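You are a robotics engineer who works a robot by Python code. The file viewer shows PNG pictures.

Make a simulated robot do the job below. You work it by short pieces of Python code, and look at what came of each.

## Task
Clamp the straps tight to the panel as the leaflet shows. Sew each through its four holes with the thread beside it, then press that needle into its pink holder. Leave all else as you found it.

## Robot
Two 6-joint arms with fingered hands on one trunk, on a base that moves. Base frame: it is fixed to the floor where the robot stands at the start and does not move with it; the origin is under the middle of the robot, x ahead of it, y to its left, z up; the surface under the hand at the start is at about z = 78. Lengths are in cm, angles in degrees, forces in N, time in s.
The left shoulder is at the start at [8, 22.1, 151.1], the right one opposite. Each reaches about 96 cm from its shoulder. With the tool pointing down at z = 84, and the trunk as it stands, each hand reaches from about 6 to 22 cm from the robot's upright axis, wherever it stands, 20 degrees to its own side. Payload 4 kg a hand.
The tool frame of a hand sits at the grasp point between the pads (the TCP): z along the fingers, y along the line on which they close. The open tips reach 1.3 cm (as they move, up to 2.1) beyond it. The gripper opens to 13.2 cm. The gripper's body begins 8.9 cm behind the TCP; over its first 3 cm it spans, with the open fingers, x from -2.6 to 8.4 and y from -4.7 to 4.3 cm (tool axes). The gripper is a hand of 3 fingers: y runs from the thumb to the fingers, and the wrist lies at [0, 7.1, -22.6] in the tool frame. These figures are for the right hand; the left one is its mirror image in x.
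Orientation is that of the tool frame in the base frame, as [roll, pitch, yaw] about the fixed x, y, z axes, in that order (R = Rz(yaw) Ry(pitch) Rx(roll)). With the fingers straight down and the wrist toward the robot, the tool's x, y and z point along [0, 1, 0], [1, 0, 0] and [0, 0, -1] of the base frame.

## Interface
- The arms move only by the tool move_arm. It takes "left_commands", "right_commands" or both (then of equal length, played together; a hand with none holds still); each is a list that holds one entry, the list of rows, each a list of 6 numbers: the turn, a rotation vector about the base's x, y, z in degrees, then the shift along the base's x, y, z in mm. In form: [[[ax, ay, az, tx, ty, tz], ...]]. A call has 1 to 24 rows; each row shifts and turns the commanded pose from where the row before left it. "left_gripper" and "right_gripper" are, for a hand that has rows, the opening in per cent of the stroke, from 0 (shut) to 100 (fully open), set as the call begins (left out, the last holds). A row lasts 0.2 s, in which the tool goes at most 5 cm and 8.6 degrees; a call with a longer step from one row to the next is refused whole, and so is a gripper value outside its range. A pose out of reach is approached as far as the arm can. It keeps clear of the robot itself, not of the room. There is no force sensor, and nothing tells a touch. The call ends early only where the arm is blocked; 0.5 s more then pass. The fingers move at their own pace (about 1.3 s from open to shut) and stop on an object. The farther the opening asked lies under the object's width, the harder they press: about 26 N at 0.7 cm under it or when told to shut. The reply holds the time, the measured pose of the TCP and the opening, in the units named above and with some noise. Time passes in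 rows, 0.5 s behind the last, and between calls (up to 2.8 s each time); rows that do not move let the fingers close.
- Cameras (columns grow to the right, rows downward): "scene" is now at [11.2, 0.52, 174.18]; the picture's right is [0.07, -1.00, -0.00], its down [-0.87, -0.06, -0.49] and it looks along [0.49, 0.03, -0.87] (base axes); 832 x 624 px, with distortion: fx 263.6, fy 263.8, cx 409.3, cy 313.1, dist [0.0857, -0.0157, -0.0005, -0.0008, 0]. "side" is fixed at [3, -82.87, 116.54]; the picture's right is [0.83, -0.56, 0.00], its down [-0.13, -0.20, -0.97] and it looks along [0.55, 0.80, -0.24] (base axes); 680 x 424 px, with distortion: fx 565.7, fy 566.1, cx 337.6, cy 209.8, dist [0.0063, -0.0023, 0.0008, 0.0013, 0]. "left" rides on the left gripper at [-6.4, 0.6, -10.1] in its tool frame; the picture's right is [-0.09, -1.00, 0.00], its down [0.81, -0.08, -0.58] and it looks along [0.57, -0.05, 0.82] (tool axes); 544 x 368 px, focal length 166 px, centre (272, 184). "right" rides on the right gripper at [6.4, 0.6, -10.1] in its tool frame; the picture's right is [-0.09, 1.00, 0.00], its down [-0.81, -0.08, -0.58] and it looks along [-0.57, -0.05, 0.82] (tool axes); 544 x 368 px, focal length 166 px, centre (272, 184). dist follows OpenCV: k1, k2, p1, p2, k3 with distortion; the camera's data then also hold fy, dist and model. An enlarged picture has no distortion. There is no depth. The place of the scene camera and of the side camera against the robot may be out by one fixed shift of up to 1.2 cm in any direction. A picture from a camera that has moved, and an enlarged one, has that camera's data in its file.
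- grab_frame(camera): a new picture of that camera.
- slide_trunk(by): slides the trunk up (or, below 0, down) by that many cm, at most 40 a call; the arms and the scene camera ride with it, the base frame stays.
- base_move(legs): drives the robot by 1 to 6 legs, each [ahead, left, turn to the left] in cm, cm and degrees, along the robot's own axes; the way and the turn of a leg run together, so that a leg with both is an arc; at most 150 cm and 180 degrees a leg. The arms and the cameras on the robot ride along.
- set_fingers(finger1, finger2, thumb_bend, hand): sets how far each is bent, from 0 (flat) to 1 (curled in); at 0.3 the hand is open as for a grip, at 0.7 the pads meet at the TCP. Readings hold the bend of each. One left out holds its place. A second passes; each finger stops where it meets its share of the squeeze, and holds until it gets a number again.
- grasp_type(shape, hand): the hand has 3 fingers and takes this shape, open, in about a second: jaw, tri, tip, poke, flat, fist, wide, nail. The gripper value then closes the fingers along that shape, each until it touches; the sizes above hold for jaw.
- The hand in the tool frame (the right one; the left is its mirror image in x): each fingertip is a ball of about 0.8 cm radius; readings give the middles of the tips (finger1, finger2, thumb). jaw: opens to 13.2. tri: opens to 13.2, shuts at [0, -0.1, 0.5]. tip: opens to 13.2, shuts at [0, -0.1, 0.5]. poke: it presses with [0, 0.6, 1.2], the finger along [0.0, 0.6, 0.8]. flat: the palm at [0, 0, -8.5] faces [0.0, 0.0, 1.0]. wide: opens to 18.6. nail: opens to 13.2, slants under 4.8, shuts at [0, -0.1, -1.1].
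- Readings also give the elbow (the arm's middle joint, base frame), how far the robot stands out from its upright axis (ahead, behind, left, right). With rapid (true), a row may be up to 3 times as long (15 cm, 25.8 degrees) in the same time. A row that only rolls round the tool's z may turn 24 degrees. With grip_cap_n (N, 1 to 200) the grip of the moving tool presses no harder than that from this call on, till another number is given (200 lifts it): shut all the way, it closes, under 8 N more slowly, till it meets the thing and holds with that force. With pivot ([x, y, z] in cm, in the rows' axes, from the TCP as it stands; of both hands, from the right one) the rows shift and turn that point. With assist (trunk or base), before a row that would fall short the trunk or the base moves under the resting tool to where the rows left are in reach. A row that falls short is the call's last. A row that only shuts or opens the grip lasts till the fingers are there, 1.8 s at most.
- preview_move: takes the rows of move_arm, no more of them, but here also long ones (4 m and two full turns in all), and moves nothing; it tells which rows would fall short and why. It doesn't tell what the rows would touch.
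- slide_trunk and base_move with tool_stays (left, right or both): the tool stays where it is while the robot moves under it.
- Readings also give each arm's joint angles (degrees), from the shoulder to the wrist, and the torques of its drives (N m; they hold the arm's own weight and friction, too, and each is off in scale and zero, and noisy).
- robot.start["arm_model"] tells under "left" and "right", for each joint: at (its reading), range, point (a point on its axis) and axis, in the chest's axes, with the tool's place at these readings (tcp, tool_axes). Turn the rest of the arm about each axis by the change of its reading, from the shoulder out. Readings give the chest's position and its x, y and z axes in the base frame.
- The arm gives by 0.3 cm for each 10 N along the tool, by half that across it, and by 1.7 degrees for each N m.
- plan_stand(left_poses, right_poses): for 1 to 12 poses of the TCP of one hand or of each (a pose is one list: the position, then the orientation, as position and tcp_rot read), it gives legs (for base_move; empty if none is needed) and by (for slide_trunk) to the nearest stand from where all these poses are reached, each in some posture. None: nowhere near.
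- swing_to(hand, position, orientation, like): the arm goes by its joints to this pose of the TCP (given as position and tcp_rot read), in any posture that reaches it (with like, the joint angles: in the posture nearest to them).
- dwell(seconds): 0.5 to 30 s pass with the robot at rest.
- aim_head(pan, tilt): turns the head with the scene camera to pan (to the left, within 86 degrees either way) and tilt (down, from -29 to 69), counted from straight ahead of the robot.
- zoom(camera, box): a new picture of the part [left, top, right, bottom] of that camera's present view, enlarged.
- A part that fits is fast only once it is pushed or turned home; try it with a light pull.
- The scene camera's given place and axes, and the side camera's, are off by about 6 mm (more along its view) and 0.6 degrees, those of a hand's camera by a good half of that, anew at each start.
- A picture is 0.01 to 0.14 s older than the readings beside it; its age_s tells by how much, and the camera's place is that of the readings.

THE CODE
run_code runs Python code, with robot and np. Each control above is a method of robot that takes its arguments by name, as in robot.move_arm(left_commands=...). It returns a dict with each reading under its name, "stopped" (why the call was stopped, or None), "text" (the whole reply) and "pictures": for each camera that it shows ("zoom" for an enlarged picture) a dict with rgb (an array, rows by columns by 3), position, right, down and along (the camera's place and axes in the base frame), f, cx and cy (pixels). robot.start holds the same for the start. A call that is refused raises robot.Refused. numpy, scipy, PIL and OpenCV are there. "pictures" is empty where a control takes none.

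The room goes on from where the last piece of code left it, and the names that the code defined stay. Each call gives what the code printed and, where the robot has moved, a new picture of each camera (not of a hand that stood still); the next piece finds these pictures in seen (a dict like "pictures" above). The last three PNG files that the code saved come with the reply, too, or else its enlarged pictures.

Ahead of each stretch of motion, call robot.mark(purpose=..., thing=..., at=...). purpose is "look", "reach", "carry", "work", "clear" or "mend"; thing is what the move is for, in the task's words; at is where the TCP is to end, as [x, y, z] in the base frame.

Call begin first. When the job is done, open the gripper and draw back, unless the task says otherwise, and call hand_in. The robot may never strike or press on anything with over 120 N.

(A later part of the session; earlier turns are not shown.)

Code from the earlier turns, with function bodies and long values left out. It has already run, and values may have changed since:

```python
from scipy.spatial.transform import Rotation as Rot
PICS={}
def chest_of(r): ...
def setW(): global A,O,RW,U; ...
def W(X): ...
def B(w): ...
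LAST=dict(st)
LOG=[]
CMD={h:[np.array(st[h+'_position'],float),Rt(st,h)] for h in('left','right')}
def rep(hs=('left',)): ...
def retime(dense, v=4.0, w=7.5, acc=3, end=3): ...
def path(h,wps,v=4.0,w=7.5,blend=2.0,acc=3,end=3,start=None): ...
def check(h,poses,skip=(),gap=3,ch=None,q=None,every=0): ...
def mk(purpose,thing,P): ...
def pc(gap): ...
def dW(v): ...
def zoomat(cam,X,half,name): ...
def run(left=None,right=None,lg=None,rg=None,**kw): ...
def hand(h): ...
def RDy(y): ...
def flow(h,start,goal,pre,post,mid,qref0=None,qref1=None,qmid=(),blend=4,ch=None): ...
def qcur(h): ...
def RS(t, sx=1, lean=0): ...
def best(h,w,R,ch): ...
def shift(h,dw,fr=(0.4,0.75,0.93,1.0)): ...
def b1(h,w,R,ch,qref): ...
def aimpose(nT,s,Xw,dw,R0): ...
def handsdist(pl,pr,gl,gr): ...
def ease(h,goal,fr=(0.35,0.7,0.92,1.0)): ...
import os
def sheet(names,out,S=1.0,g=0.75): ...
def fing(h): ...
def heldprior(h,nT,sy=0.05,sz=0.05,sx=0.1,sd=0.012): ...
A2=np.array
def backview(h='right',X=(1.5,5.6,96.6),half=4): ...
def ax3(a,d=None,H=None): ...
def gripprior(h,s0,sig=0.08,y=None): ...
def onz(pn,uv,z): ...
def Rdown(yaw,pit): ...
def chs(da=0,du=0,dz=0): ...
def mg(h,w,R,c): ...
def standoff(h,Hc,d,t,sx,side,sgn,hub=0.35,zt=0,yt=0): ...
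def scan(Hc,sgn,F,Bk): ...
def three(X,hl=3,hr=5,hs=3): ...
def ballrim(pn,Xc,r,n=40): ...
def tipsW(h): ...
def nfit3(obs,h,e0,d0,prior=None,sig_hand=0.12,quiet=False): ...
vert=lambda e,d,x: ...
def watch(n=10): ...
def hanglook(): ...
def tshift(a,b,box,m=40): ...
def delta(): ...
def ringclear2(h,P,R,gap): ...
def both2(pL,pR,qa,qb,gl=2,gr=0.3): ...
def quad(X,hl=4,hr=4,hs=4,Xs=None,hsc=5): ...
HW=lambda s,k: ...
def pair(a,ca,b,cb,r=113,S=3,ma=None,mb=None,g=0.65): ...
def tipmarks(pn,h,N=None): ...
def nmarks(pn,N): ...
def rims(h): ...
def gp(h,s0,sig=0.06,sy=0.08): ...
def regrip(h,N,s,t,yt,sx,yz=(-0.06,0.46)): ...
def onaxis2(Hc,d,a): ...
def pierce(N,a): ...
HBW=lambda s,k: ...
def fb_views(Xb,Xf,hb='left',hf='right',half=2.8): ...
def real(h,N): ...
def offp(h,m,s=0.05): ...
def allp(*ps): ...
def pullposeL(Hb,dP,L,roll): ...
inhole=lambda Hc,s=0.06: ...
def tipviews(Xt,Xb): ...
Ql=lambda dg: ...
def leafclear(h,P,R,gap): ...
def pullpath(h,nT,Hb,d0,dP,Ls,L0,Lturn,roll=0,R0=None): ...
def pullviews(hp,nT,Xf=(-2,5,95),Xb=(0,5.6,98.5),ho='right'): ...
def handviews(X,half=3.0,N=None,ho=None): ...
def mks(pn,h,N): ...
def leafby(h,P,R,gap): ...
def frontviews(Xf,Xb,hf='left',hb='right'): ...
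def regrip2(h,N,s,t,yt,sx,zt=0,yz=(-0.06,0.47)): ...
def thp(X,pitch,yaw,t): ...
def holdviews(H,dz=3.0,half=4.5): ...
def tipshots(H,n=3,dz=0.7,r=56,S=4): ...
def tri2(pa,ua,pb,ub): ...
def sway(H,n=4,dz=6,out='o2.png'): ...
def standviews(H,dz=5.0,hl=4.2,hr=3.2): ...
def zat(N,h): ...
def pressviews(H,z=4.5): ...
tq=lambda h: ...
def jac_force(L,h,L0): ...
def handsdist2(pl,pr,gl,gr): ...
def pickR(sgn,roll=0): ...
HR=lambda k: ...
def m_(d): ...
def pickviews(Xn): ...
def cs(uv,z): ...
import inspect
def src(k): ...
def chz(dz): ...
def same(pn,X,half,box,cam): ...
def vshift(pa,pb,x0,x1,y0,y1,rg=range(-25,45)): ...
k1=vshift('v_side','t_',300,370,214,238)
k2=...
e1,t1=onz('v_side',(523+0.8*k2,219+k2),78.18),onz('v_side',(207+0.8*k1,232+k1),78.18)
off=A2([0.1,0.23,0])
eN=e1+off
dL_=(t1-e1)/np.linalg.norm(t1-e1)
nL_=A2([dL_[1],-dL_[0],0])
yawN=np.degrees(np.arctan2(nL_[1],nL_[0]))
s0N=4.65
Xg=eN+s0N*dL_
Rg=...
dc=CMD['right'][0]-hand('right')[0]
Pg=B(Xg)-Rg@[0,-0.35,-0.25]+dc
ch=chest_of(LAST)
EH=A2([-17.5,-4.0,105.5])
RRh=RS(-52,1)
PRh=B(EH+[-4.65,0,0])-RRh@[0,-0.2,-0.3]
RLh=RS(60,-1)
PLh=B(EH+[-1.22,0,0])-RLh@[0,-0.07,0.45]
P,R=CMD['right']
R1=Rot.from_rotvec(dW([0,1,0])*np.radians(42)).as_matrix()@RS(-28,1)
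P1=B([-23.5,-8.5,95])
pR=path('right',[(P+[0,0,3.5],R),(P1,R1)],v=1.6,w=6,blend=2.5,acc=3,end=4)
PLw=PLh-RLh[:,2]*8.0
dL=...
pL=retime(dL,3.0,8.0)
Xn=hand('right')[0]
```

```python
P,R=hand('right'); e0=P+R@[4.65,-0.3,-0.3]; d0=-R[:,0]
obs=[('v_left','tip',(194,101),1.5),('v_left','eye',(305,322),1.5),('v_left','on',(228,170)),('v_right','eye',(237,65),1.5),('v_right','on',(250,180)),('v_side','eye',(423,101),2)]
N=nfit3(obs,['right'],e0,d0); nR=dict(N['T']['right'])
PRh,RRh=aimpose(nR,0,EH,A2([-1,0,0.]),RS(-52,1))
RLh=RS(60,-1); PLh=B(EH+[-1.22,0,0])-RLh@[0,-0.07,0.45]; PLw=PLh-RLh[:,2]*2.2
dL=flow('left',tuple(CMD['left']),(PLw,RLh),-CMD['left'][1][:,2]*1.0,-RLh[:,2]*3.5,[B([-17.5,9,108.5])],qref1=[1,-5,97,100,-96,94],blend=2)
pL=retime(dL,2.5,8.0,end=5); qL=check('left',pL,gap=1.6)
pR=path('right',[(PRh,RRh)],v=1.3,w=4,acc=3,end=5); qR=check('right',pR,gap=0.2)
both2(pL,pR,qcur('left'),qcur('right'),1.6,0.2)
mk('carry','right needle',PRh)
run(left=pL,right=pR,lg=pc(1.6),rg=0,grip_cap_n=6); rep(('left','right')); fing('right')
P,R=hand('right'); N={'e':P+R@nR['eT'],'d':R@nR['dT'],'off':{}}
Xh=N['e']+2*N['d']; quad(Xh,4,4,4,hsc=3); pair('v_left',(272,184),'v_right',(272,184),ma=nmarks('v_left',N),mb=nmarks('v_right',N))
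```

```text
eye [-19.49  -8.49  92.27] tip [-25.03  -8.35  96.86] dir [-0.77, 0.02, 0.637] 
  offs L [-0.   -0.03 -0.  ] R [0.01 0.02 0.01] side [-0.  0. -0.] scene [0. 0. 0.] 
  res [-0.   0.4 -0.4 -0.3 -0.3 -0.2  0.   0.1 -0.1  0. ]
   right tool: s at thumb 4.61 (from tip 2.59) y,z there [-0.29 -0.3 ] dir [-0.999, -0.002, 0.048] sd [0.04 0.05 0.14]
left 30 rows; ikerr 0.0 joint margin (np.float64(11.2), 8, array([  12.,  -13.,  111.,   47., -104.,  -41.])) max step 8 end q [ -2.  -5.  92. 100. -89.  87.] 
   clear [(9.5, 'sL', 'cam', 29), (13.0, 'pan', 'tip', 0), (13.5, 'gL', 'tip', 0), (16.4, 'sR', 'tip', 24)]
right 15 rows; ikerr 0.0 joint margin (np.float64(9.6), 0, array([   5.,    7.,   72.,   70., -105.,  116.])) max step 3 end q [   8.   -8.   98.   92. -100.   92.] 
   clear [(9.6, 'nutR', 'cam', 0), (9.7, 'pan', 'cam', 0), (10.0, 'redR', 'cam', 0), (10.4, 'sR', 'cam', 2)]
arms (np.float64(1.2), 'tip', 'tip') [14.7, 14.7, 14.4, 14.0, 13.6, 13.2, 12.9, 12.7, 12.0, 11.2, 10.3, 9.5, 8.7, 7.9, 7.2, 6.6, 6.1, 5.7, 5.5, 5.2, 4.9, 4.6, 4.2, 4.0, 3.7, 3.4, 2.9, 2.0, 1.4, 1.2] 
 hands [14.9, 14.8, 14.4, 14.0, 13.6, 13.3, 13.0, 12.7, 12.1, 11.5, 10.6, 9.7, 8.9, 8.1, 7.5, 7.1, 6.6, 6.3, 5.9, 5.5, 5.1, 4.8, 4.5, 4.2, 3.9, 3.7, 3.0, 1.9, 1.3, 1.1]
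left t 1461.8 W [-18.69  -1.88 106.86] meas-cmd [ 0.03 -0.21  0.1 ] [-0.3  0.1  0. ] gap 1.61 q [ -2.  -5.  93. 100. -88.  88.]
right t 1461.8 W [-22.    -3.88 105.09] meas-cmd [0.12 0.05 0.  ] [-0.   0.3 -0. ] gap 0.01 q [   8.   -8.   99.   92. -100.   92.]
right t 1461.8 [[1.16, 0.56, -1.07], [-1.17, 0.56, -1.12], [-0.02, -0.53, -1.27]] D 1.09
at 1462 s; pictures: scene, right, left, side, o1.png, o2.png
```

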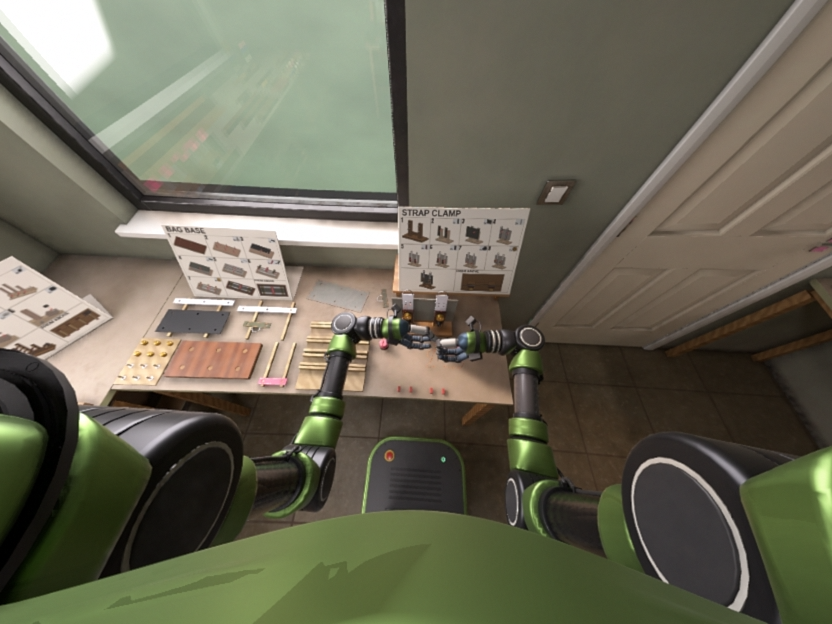

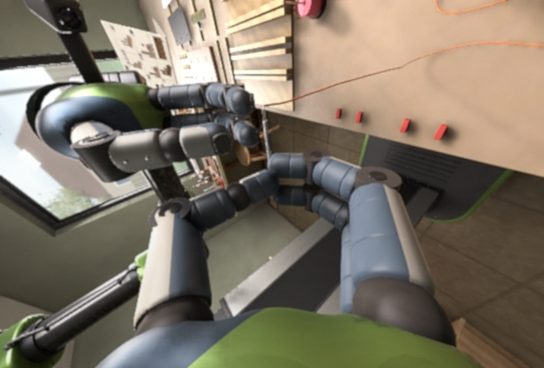

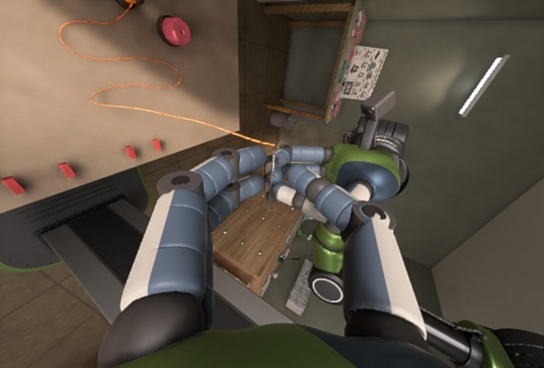

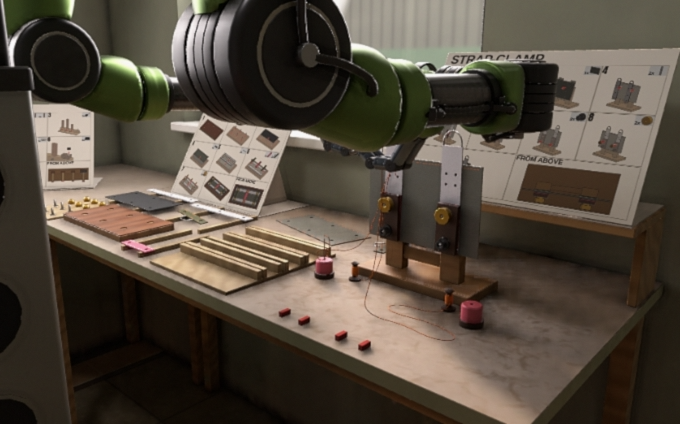

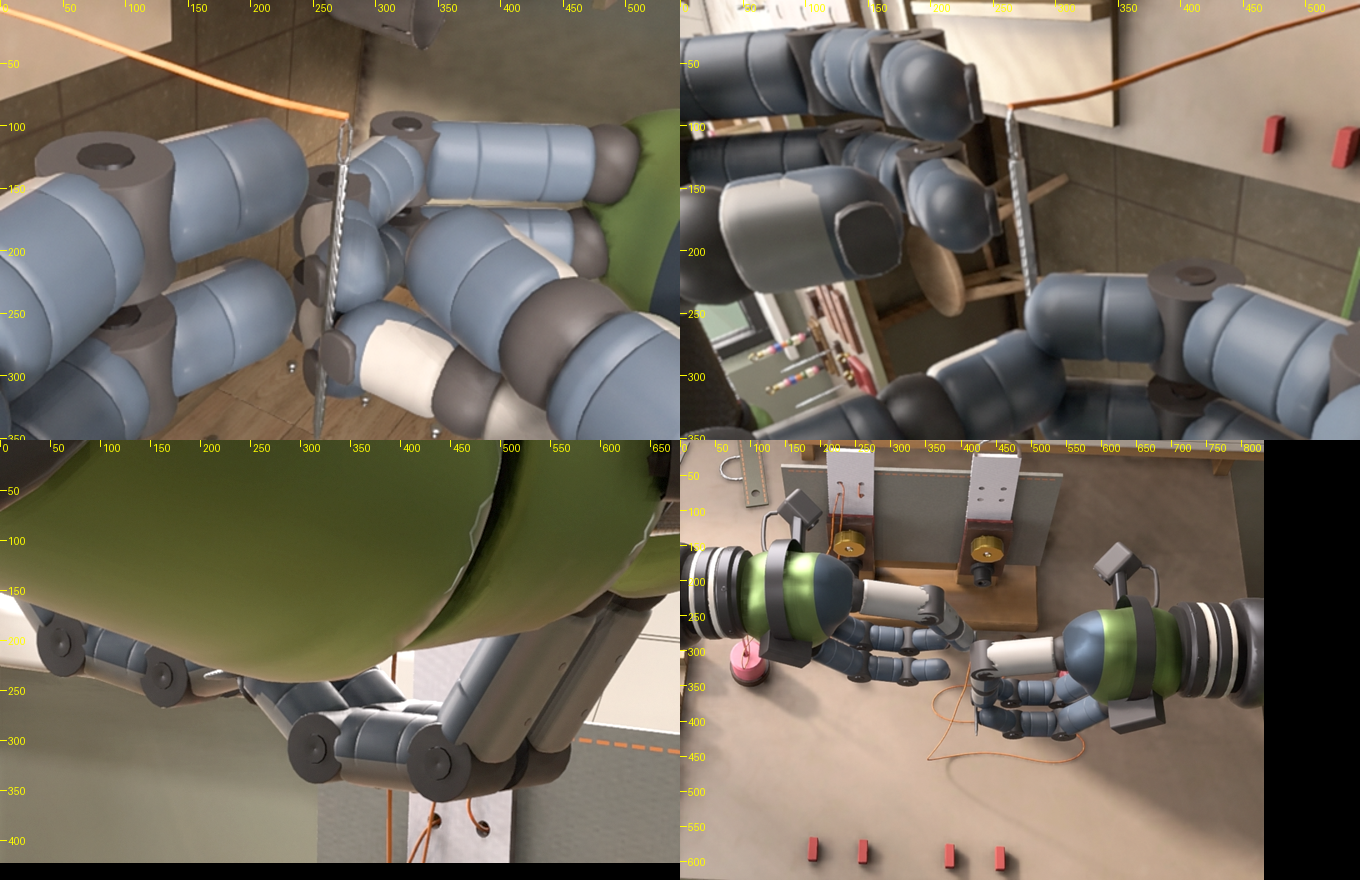

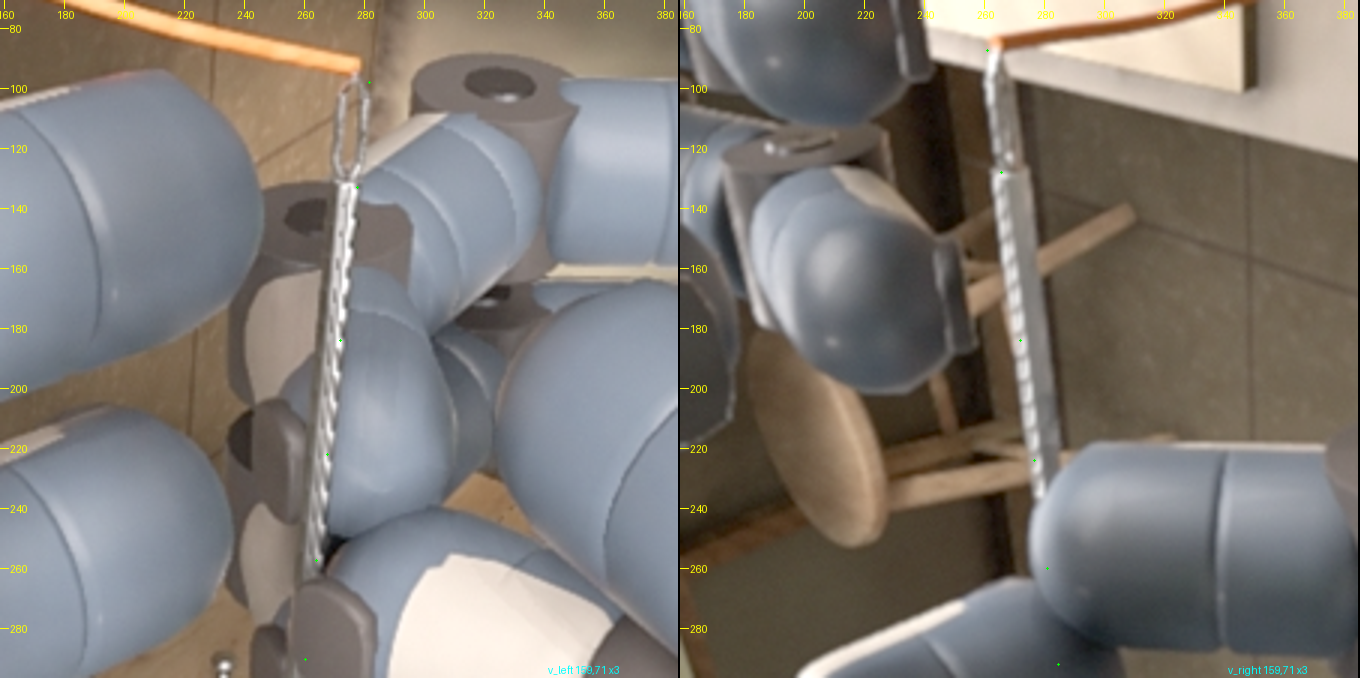

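```python
obs=[('v_left','eye',(277,94),1),('v_left','sh',(274,131),1),('v_left','on',(268,190)),('v_left','on',(263,250)),('v_right','eye',(263,85),1),('v_right','sh',(268.5,127),1),('v_right','on',(275,180)),('v_right','on',(281,225))]
fc,fb,th=rims('left'); obs+=[('v_right',fc,(213,112),1.5),('v_right',fb,(220,202),1.5)]
N=nfit3(obs,['left','right'],N['e'],N['d'],heldprior('right',nR,0.08,0.12,0.1,0.03)); nR=dict(N['T']['right'])
g=regrip2('left',N,1.22,60,0,-1,yz=(-0.07,0.45)); print(W(g[0]),handsdist2(g,tuple(CMD['right']),1.6,0.2))
mk('reach','right needle',g[0])
run(left=ease('left',g,(0.25,0.55,0.8,0.94,1.0)),lg=pc(1.2)); rep(('left',)); fing('left')
handviews(N['e']+1.6*N['d'],3.0); zoomat('scene',N['e']+1.6*N['d'],2,'v_scene'); os.remove('v_scene.png'); sheet(['v_left','v_right'],'o1.png')
```

```text
eye [-17.33  -3.96 105.33] tip [-24.53  -4.13 105.38] dir [-1.0, -0.023, 0.008] 
  offs L [-0.03 -0.03 -0.01] R [0.03 0.03 0.01] side [0. 0. 0.] scene [0. 0. 0.] 
  res [ 0.2  0.9 -0.1 -0.9  0.3 -0.3  0.3  0.6 -0.1 -0.7 -0.  -0.5  0.2 -0.3  0.2  1.   0.1 -0.   0.4 -0.7]
   left tool: s at thumb 1.31 (from tip 5.89) y,z there [0.2  2.57] dir [1.0, -0.017, 0.016] sd [0.03 0.01 0.08]
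   right tool: s at thumb 4.62 (from tip 2.58) y,z there [-0.18 -0.33] dir [-1.0, 0.01, 0.027] sd [0.02 0.03 0.09]
needle in tool [ 1. -0. -0.]
[-18.63  -3.37 105.48] (-0.09, 'fing', 'fing')
left t 1463.2 W [-18.42  -3.64 105.39] meas-cmd [ 0.22 -0.27 -0.09] [-0.3 -0.1 -0.3] gap 1.11 q [ -5.  -5.  91. 100. -85.  85.]
left t 1463.2 [[-1.13, 1.43, 0.59], [1.19, 1.3, 0.62], [-0.1, -1.5, 0.45]] D 2.87
at 1463 s; pictures: scene, left, side, o2.png, o1.png
```

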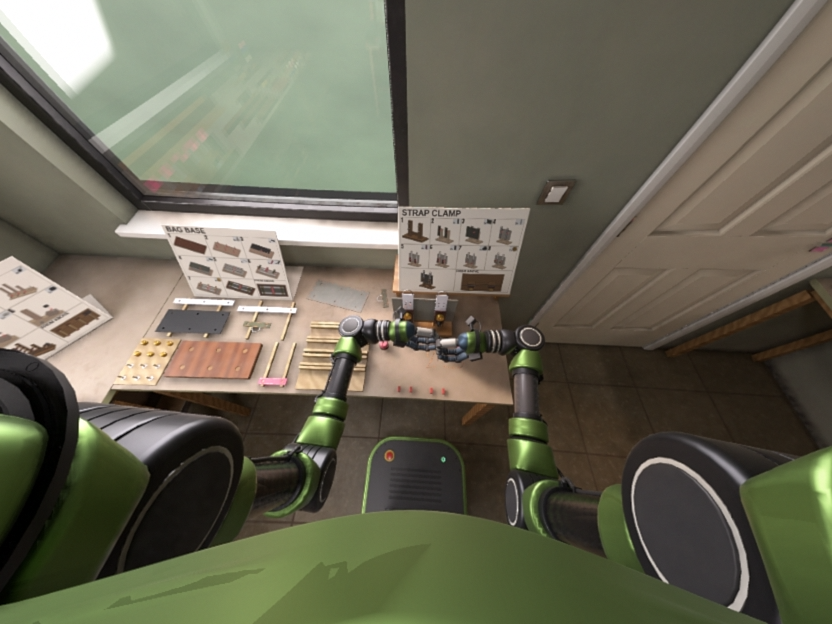

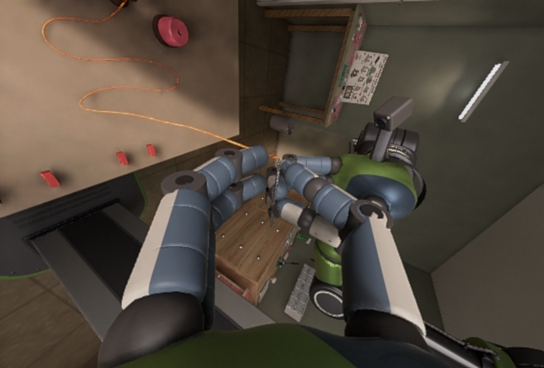

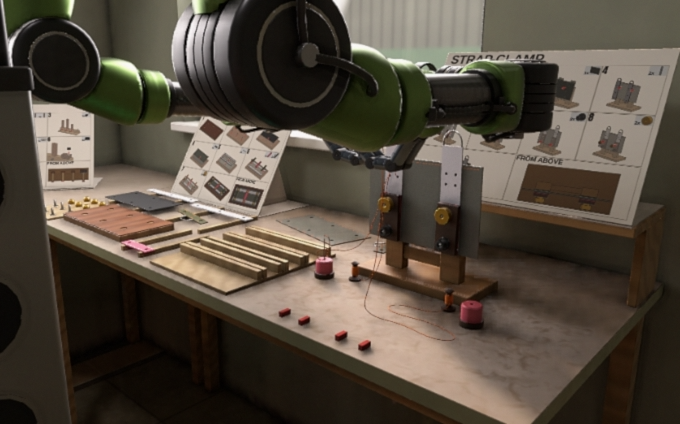

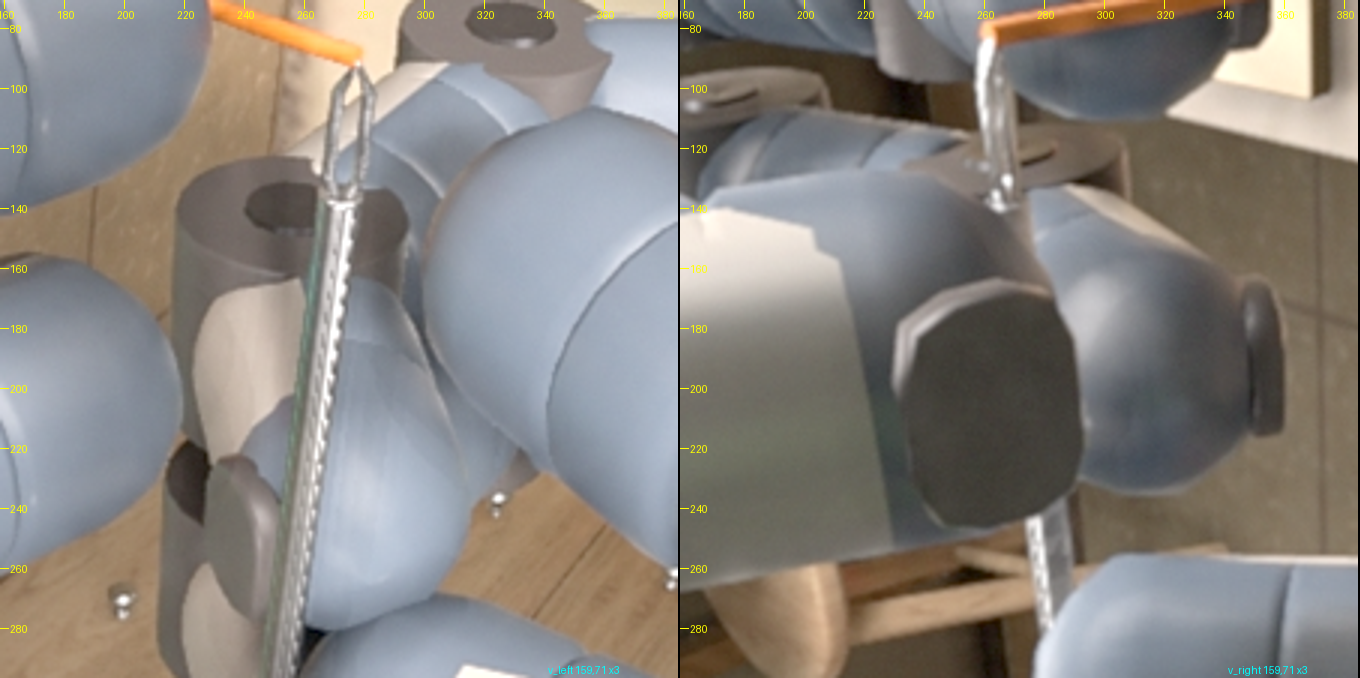

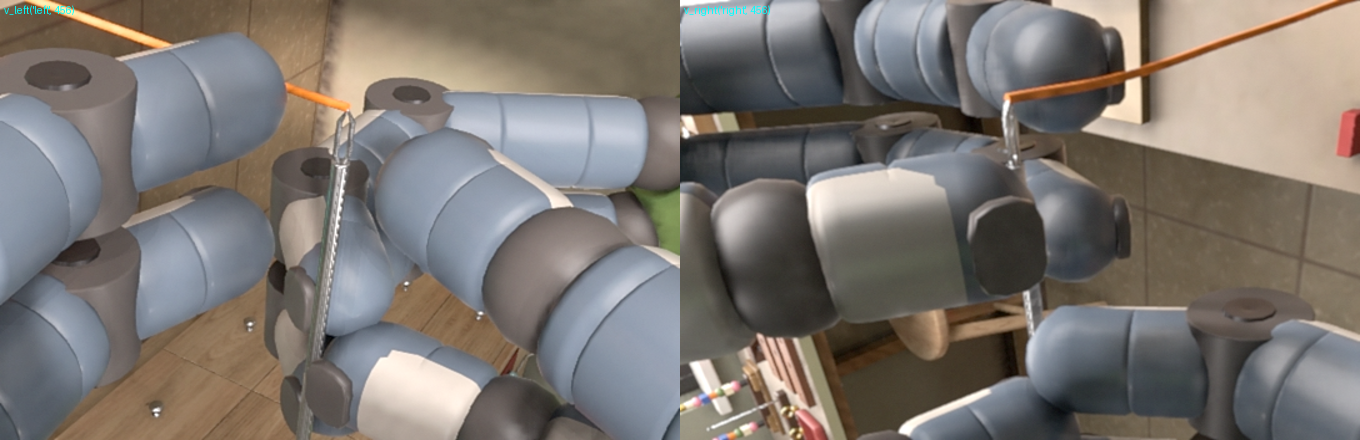

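```python
fc,fb,th=rims('left')
obs=[('v_left','eye',(277.5,91),1),('v_left','sh',(271,138),1),('v_left','on',(263,200)),('v_left','on',(254,280)),('v_right','eye',(261.5,83),1),('v_right','sh',(265.5,140),1),('v_right','on',(281.5,255))]
obs+=[('v_left',fc,(229,80),1),('v_left',fb,(219,207),1),('v_left',th,(299.5,165),1),('v_right',fc,(308,110),1),('v_right',fb,(313,235),1),('v_right',fb,(334,227),1.5),('v_right',fc,(268,92),1.5),('v_right',th,(232,128),1.5),('v_right',th,(270,145),1.5)]
N=nfit3(obs,['left','right'],N['e'],N['d'],heldprior('right',nR,0.08,0.1,0.1,0.02)); nR=dict(N['T']['right'])
print(zat(N,'left'))
pair('v_left',(272,184),'v_right',(272,184),ma=tipmarks('v_left','left',N)+nmarks('v_left',N),mb=tipmarks('v_right','left',N)+nmarks('v_right',N))
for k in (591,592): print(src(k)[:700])
```

```text
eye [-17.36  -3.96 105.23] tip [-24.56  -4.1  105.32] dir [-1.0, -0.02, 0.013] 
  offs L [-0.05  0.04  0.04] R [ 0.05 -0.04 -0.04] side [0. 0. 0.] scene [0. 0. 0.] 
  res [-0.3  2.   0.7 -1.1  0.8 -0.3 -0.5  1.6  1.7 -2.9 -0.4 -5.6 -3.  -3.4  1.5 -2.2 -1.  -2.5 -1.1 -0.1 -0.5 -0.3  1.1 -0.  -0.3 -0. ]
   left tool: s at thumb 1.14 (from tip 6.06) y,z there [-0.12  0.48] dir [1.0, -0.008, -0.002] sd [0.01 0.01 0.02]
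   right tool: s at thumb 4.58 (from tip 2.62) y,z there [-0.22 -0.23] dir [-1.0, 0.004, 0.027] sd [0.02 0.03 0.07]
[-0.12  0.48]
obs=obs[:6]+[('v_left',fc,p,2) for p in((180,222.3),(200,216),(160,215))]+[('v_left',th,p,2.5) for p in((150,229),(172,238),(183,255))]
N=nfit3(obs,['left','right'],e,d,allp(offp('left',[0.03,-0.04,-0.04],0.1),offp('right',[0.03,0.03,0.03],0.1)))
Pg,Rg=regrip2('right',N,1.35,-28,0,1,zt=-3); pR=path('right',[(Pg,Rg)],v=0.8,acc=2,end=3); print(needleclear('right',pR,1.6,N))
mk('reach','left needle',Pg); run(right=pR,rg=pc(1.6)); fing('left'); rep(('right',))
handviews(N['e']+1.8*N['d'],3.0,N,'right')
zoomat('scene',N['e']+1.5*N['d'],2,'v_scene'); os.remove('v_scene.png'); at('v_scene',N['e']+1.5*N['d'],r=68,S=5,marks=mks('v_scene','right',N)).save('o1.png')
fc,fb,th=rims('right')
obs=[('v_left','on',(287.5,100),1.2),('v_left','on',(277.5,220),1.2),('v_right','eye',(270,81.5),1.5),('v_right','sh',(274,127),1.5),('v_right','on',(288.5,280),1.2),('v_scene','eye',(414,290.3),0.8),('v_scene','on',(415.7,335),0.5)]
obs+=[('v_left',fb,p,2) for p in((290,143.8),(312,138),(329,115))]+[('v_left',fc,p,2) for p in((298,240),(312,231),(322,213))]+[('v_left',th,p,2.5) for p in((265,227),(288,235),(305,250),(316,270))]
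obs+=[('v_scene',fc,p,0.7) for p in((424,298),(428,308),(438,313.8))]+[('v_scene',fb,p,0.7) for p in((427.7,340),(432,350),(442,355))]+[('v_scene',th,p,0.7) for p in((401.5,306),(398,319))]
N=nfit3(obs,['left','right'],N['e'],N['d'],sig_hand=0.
at 1463 s; pictures: o2.png
```

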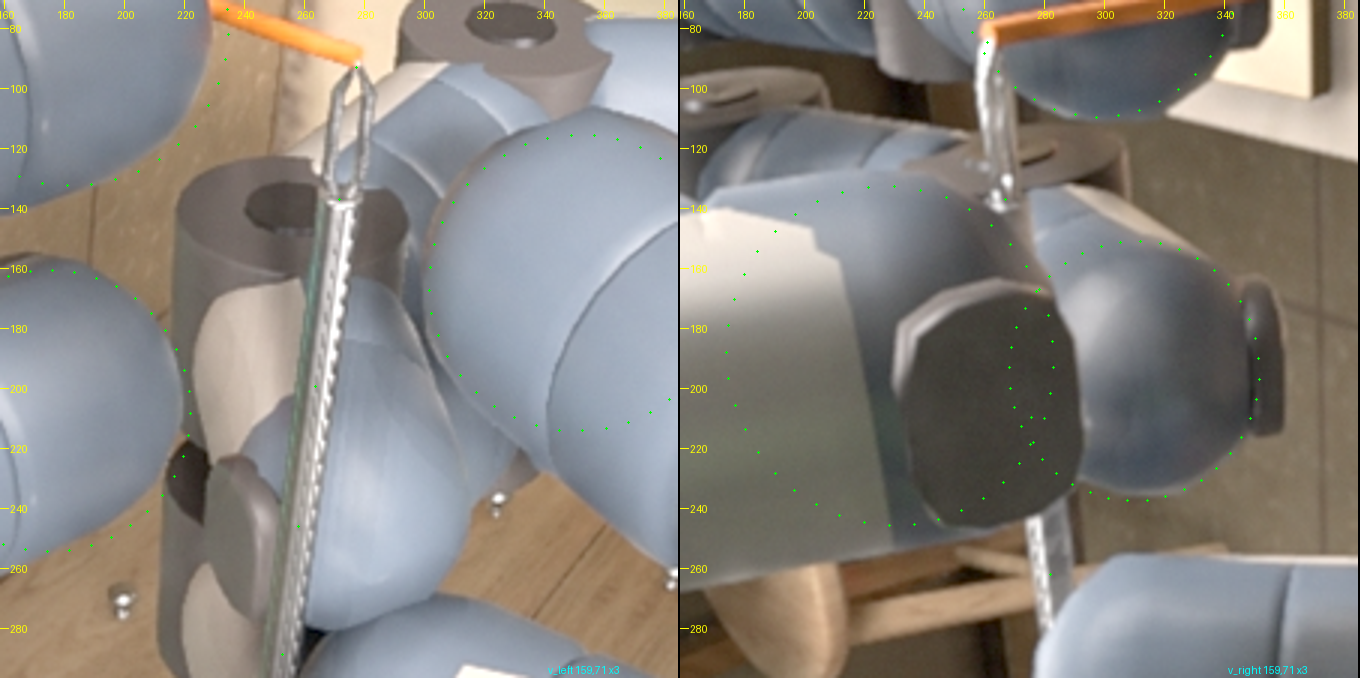

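```python
P,R=CMD['left']; g=(P+R@[0.13,-0.04,0.03],R)
run(left=ease('left',g,(0.6,1.0,1.0))); rep(('left',)); fing('left')
handviews(N['e']+1.6*N['d'],3.0)
```

```text
left t 1463.9 W [-18.68  -3.64 105.5 ] meas-cmd [ 0.09 -0.22  0.  ] [-0.3 -0.1 -0.4] gap 1.11 q [ -5.  -5.  91. 100. -85.  85.]
left t 1463.9 [[-1.13, 1.43, 0.59], [1.19, 1.3, 0.62], [-0.1, -1.5, 0.45]] D 2.87
at 1464 s; pictures: scene, side, o2.png
```

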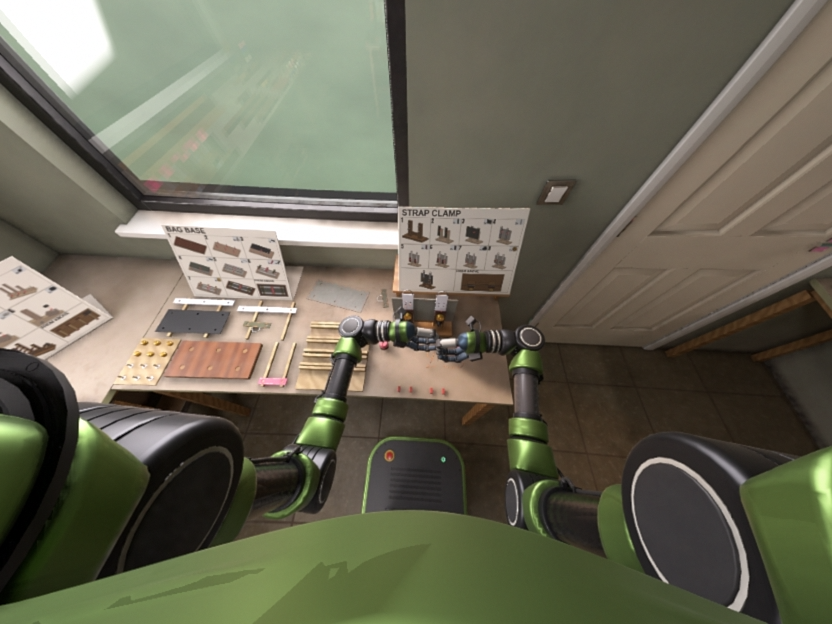

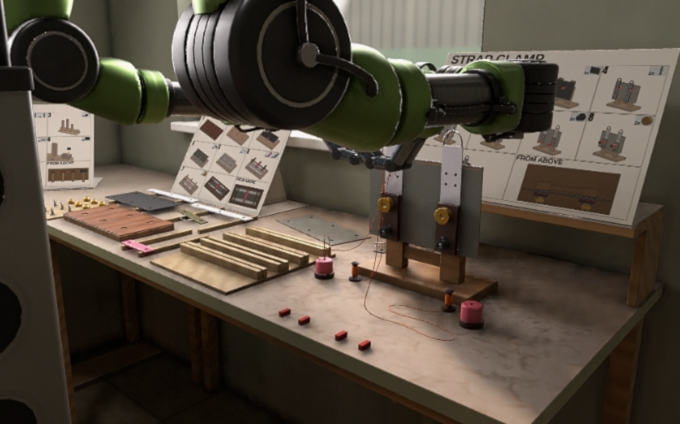

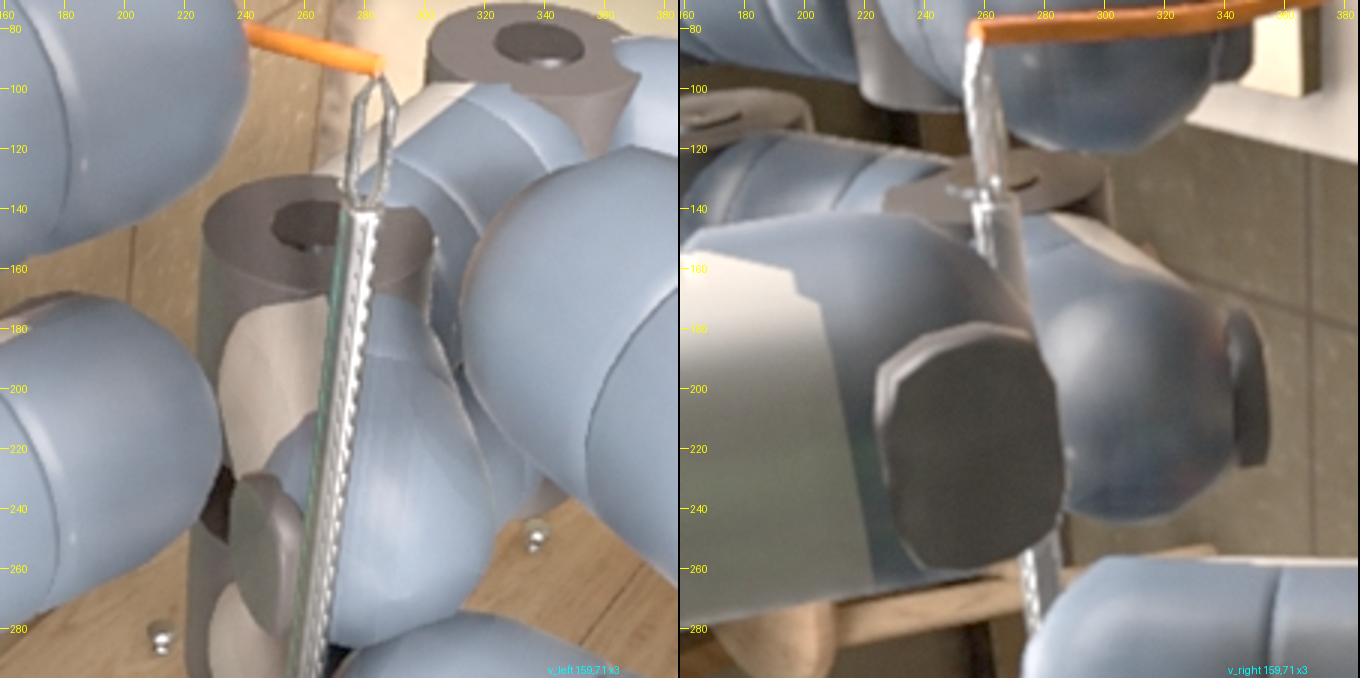

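```python
P,R=CMD['left']; g=(P+R@[-0.11,0.0,0.04],R)
run(left=ease('left',g,(0.6,1.0,1.0))); Xh=N['e']+1.6*N['d']; zoomat('right',Xh,3.0,'a_right'); zoomat('left',Xh,3.0,'a_left'); os.remove('a_right.png'); os.remove('a_left.png')
pair('a_left',(272,184),'a_right',(272,184)); os.replace('o2.png','o1.png')
run(left=[tuple(CMD['left'])]*2,lg=0,grip_cap_n=5); fing('left'); fing('right')
handviews(Xh,3.0)
```

```text
left t 1466.0 [[-1.18, 0.52, 0.62], [1.25, 0.62, 0.56], [0.01, -0.93, 0.6]] D 1.50
right t 1466.0 [[1.16, 0.56, -1.07], [-1.17, 0.56, -1.12], [-0.02, -0.53, -1.27]] D 1.09
at 1467 s; pictures: scene, left, side, o1.png, o2.png
```

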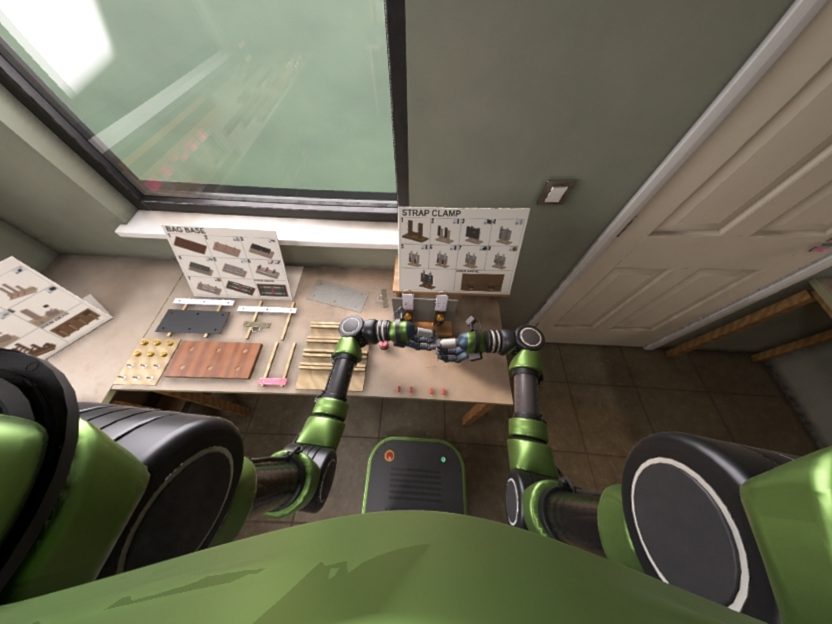

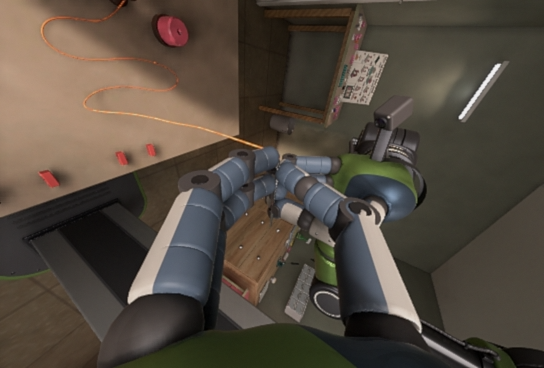

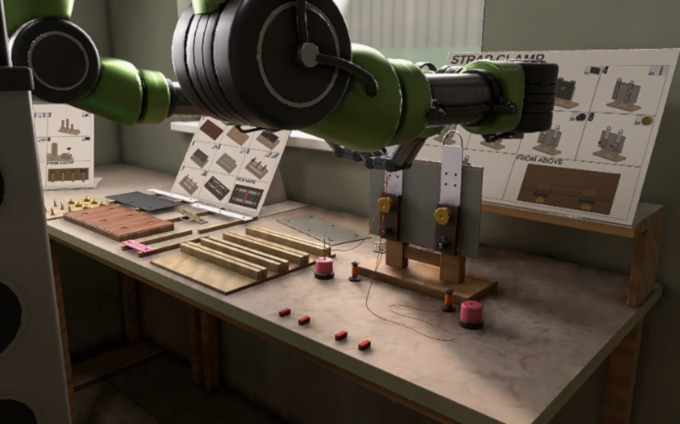

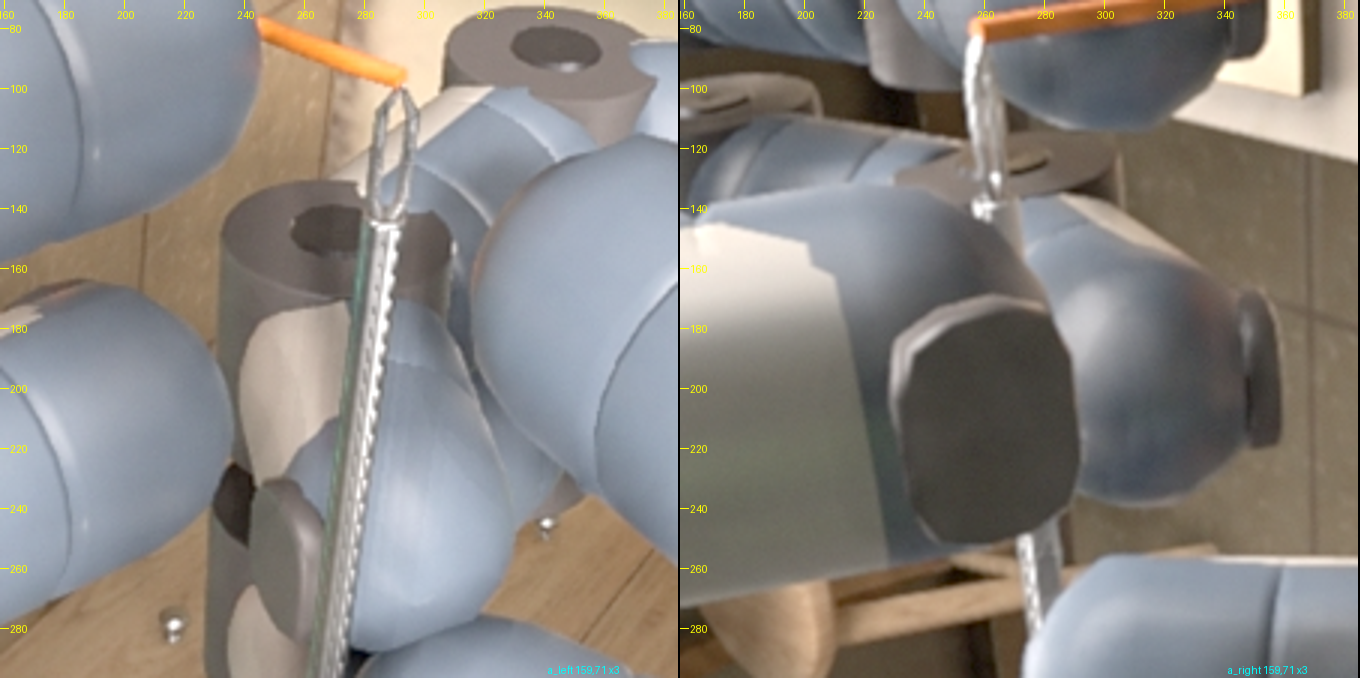

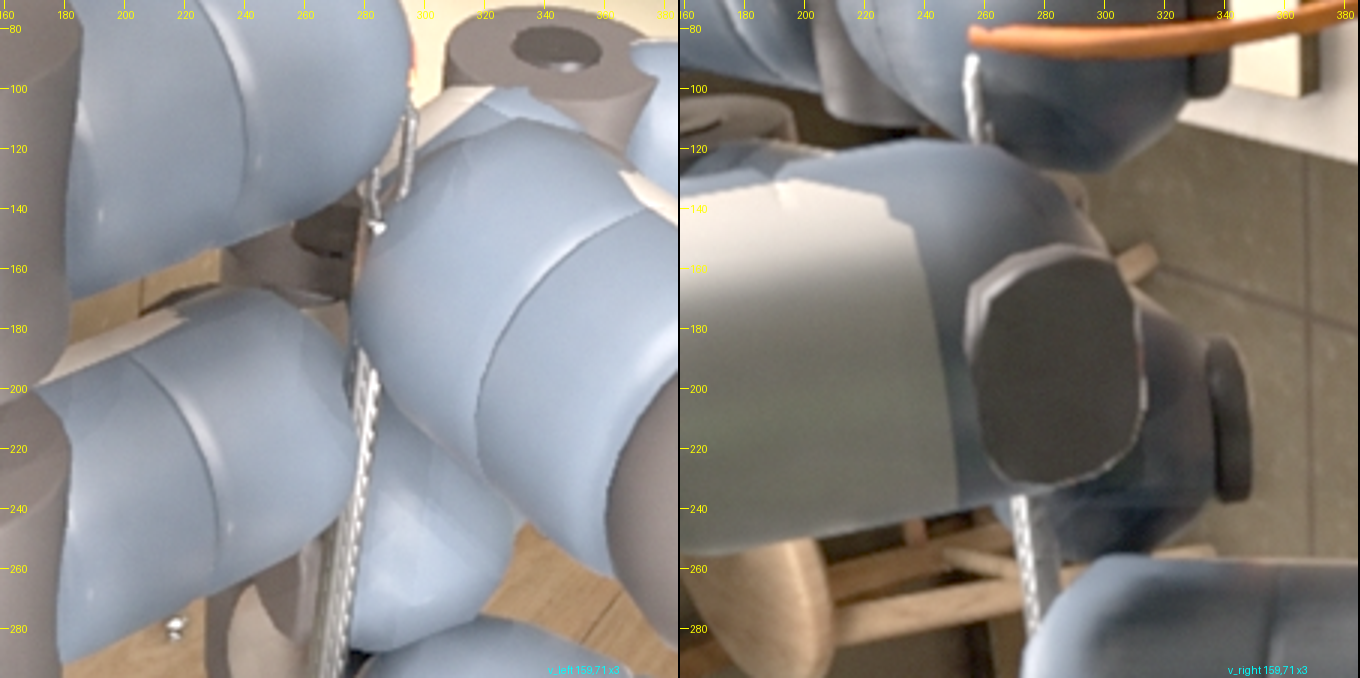

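```python
import re
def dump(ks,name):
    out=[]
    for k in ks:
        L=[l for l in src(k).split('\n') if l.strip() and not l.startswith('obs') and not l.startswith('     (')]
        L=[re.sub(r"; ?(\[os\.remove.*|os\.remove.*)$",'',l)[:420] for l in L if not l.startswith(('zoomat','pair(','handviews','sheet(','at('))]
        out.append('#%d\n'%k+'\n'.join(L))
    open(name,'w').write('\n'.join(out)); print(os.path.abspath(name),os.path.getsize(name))
dump(range(505,528),'p3a.txt'); dump(range(528,550),'p3b.txt'); dump(range(550,572),'p4a.txt'); dump(range(572,597),'p4b.txt')
out=[];last=None
for r in LOG:
    if r['t']>950:
        s=tuple(round(float(A2(r[h+'_fingertips'])[:2,1].mean()-r[h+'_fingertips'][2][1]),1) if r[h+'_finger_gap']<0.3 else 'o' for h in('left','right'))
        if s!=last: out.append('%d:%s/%s'%(r['t'],*s)); last=s
print(' '.join(out))
for f in['frontviews','fb_views','tipviews','HW','HR','HBW','pierce','real','onaxis2','mks','m_','thp','ringclear2','leafclear','needleclear','los']:
    try: open('h.txt','a').write(inspect.getsource(globals()[f])+'\n')
    except Exception as e: print(f,e)
```

```text
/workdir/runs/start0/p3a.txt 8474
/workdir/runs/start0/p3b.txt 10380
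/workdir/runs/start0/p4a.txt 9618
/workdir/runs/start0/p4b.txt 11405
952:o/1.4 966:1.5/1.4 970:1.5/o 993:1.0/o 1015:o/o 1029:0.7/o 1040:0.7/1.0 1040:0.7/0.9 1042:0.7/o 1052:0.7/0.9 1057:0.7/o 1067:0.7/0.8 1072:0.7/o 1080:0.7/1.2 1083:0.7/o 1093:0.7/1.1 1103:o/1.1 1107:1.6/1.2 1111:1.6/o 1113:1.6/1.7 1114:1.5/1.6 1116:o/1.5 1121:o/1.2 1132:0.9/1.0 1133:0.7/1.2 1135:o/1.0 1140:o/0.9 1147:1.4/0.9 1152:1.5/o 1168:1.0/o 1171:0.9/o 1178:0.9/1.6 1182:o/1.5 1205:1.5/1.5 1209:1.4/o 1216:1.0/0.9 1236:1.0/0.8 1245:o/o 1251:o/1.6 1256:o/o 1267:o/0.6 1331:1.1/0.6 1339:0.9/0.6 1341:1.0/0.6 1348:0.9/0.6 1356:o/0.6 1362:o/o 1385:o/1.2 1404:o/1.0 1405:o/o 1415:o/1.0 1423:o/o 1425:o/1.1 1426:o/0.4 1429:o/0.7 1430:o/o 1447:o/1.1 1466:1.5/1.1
at 1467 s; pictures: none, as the robot has not moved
```

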